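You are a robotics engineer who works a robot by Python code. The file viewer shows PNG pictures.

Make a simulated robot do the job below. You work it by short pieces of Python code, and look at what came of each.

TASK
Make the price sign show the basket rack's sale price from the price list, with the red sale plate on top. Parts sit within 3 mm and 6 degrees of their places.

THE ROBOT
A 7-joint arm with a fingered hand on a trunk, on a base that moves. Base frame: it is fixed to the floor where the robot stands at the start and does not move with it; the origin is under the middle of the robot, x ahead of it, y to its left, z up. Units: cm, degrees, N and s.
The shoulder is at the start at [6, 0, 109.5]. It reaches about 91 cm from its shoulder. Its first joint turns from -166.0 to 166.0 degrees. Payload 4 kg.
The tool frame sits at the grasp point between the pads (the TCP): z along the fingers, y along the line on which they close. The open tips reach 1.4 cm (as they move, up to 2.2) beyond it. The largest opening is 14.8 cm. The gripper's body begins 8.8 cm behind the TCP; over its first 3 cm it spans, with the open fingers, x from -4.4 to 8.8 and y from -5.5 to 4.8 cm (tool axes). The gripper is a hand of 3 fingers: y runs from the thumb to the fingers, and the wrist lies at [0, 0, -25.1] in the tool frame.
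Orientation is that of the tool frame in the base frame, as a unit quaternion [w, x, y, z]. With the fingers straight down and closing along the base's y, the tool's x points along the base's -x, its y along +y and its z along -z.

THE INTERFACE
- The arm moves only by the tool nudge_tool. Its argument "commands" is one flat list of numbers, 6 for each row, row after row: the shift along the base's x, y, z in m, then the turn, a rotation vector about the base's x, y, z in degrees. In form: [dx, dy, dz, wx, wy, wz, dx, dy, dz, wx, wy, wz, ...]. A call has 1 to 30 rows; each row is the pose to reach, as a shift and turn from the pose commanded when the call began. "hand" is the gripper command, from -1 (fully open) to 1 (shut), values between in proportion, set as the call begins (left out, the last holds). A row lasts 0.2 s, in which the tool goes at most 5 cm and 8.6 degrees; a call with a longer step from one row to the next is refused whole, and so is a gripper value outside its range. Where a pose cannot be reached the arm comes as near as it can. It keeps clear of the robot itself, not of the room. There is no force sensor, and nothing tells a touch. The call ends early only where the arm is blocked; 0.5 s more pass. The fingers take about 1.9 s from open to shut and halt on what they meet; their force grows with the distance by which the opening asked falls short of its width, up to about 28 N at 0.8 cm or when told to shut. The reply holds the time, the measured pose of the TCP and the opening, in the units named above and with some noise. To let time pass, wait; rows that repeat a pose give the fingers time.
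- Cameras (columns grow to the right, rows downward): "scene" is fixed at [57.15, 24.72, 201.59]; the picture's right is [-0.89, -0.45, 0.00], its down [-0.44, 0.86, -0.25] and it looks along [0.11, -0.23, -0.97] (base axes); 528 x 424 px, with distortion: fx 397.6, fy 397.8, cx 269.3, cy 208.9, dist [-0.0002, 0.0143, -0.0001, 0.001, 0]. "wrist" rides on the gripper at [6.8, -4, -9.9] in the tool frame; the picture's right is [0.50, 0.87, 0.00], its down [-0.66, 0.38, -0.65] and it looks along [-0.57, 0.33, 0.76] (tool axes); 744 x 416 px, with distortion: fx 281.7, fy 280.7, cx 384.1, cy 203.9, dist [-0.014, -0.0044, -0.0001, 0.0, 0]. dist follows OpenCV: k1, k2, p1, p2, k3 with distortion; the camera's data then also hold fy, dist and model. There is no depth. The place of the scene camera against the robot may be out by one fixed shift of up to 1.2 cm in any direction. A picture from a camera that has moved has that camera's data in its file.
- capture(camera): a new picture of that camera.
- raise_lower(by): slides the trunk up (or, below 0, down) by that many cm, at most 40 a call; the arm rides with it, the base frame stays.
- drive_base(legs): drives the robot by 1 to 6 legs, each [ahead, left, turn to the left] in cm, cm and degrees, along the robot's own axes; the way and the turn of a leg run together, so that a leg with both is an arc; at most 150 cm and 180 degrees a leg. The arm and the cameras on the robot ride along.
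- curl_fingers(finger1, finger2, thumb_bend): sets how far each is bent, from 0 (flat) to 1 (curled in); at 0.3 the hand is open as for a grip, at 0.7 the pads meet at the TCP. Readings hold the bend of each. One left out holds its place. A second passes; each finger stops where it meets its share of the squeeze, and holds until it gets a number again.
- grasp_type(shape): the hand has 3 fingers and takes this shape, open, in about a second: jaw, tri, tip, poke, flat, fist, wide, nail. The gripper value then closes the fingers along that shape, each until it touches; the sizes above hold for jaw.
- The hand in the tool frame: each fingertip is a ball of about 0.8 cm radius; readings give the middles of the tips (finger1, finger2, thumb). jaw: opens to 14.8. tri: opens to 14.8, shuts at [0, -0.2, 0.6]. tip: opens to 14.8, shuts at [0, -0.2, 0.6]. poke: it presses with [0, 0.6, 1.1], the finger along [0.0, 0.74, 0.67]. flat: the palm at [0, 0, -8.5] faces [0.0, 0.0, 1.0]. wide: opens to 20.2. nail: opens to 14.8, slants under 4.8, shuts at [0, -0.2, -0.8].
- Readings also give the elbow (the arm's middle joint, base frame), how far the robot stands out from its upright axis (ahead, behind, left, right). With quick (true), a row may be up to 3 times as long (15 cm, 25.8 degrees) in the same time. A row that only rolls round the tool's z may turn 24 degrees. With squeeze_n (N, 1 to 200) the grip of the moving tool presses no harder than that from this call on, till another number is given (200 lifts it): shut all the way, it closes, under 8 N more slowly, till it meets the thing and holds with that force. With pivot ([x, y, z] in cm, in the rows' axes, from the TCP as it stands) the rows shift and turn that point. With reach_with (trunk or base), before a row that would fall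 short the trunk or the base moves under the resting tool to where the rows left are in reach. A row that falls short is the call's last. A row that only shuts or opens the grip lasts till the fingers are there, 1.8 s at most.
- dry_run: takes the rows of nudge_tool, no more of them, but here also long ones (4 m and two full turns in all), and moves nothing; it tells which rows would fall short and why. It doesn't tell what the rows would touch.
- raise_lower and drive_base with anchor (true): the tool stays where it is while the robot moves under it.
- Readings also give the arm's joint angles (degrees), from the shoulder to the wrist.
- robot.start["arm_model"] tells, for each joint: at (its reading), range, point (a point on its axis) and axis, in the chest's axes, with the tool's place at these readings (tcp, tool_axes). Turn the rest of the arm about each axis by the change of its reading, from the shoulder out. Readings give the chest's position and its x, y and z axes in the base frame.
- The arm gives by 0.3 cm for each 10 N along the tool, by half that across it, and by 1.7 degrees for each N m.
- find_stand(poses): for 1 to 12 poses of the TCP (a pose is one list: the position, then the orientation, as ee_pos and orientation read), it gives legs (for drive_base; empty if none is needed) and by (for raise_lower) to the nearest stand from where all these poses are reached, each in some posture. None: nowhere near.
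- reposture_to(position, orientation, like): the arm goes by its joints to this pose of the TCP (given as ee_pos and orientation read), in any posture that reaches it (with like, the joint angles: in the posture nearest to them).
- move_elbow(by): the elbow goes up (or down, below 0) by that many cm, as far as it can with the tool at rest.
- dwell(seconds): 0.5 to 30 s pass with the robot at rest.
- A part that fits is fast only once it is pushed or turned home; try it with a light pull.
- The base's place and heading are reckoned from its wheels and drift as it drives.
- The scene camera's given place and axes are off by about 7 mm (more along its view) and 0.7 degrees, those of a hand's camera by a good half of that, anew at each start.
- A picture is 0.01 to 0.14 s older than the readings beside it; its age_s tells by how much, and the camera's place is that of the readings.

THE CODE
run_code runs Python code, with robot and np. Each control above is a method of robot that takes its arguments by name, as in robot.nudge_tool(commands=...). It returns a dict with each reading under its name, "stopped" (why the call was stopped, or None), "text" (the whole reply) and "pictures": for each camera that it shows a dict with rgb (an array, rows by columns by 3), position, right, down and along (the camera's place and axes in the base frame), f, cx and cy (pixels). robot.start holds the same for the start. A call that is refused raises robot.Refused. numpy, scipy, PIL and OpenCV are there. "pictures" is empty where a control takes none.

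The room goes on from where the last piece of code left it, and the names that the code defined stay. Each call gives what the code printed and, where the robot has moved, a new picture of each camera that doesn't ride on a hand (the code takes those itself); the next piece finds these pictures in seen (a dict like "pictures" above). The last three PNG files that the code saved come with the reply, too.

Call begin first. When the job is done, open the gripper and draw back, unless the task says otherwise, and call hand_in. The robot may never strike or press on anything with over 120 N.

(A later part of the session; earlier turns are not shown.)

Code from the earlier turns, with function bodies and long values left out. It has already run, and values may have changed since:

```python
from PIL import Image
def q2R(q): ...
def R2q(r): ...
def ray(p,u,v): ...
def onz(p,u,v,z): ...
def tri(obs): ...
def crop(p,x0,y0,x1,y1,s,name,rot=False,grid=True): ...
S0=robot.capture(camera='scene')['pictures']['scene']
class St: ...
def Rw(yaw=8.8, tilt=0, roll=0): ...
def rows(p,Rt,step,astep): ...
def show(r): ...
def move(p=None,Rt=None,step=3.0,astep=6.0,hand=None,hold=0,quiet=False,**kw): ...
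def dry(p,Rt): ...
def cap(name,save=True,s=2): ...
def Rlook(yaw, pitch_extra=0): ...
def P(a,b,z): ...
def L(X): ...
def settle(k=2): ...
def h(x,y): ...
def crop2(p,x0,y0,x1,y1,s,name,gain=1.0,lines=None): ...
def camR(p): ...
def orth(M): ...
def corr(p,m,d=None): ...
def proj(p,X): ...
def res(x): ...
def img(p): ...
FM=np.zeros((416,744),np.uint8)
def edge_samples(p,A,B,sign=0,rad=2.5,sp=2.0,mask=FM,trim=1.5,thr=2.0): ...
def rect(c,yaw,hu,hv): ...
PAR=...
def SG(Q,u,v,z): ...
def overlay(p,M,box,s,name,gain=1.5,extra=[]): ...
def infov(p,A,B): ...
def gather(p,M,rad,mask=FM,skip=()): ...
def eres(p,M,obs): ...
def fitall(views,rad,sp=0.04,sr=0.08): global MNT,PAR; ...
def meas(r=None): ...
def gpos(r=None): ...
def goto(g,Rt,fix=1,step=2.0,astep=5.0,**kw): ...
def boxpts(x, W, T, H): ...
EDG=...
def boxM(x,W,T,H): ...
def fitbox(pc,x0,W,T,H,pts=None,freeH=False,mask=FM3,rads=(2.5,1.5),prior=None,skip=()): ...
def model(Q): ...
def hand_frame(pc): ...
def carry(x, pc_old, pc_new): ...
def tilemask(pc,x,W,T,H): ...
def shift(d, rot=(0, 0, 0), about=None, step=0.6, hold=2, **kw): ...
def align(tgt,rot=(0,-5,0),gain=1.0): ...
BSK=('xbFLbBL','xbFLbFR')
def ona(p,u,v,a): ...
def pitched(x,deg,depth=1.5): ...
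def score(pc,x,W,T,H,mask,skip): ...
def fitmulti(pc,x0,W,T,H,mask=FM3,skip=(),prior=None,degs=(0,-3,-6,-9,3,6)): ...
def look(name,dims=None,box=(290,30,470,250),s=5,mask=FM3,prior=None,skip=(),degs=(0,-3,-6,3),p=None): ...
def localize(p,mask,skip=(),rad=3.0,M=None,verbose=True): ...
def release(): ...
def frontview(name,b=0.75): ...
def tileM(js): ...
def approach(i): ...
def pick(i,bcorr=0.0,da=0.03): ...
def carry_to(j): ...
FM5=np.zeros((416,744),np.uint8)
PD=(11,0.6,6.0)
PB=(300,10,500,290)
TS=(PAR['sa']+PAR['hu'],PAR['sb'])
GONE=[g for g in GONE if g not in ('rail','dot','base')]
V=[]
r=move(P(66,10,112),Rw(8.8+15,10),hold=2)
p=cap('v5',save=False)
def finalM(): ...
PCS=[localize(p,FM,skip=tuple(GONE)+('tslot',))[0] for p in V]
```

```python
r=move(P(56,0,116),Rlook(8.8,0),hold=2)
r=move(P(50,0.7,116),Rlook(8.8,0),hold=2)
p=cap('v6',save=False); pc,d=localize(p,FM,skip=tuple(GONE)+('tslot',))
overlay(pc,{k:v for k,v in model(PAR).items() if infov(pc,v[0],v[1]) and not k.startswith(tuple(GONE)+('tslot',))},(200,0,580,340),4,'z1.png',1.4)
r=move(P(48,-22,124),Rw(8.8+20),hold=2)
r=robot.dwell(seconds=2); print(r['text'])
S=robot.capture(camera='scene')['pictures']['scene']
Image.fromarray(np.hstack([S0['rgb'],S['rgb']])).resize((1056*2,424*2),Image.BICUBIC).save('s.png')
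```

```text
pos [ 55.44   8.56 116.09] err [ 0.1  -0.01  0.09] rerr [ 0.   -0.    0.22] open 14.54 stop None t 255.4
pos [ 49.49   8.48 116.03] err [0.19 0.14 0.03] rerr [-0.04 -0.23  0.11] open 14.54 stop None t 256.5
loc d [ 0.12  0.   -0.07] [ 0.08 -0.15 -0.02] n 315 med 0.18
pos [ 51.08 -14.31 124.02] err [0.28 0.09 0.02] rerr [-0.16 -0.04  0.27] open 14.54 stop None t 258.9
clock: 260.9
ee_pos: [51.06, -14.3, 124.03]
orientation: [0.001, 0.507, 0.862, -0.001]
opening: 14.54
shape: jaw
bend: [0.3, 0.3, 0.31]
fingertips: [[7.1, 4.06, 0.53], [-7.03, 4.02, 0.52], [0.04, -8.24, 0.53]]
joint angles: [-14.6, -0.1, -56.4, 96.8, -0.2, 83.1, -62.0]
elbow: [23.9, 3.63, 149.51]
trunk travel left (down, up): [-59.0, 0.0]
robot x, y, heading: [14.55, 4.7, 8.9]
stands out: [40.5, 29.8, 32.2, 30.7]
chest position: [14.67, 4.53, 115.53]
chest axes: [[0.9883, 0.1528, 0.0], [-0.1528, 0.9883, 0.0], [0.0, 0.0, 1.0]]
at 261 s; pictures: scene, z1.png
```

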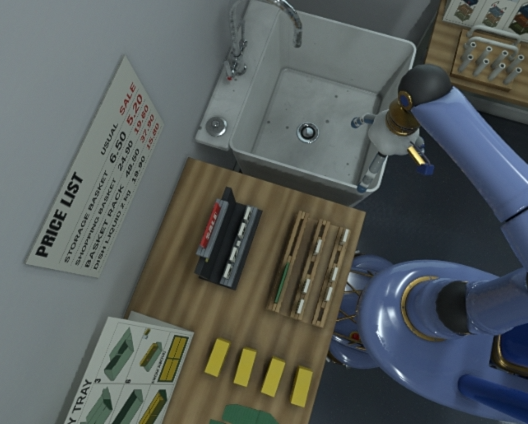

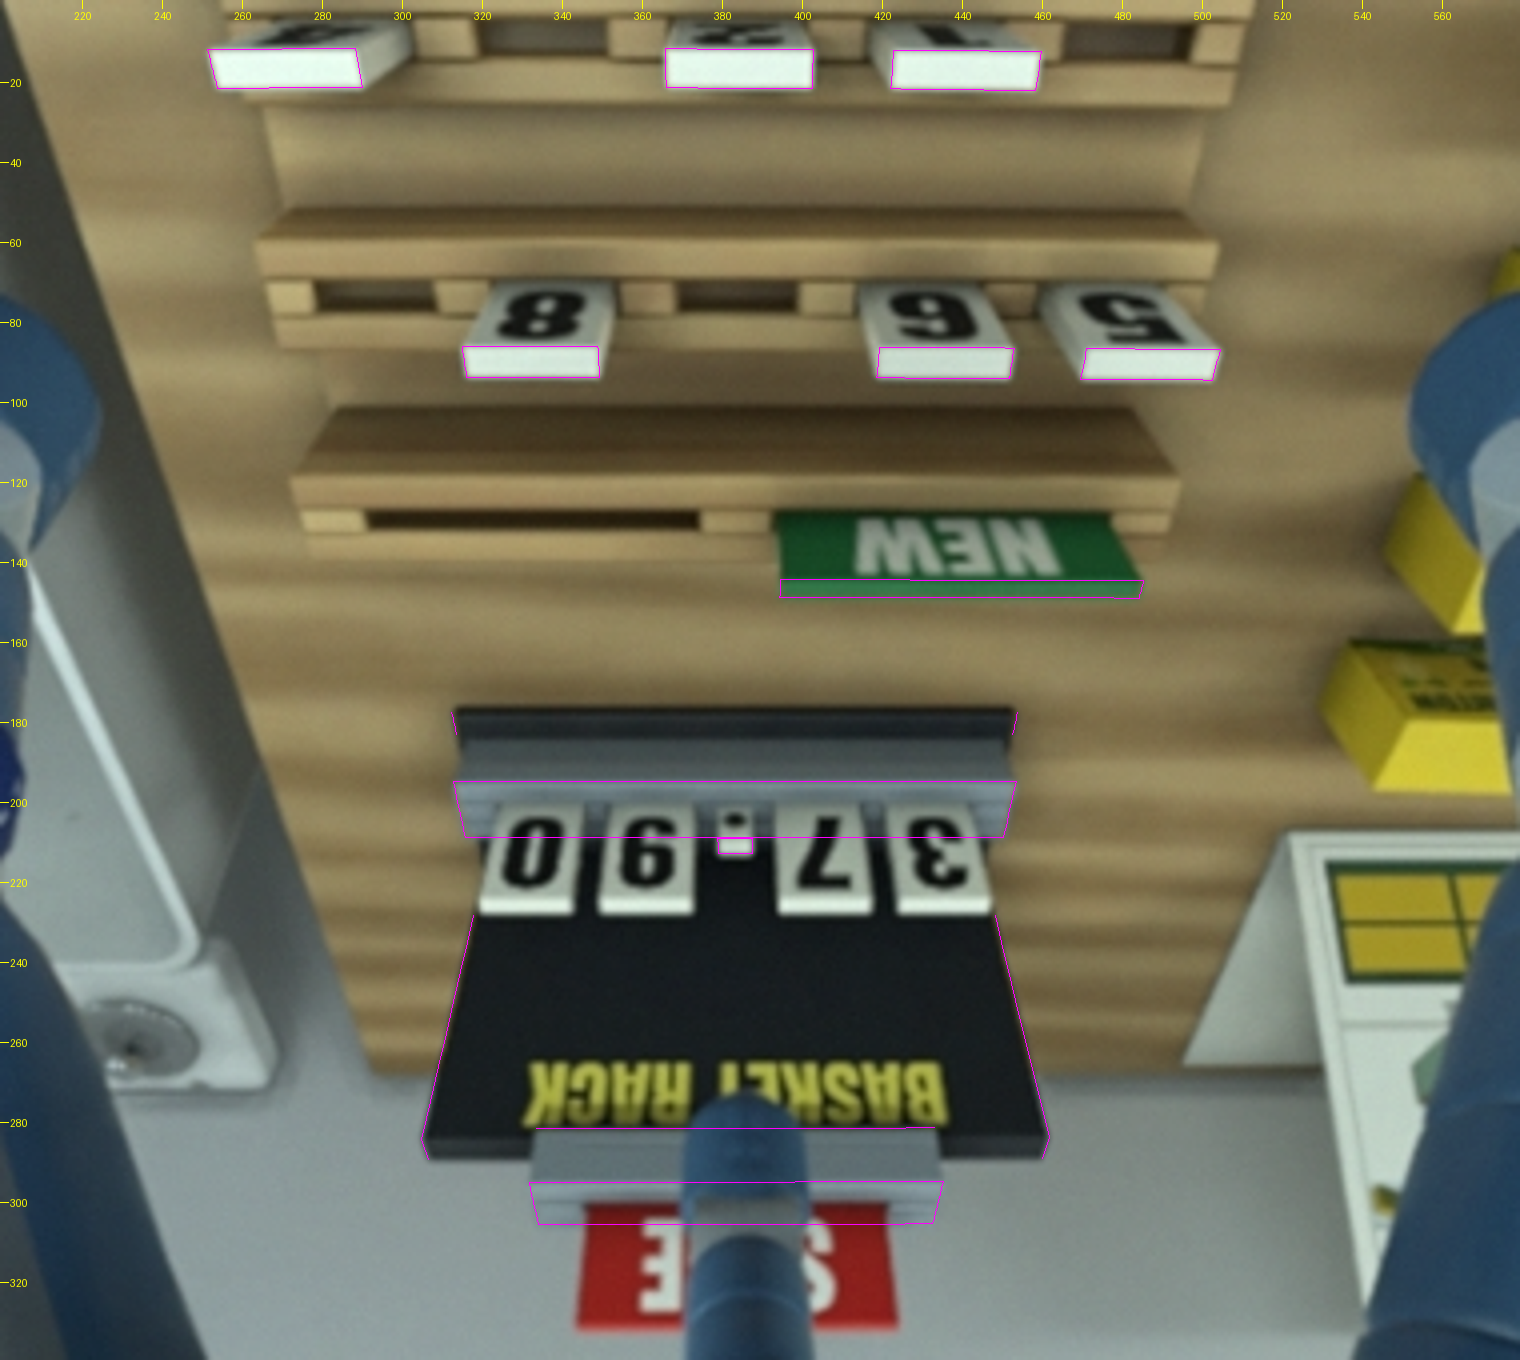

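Request:
hand_in()

```text
Handed in.
```

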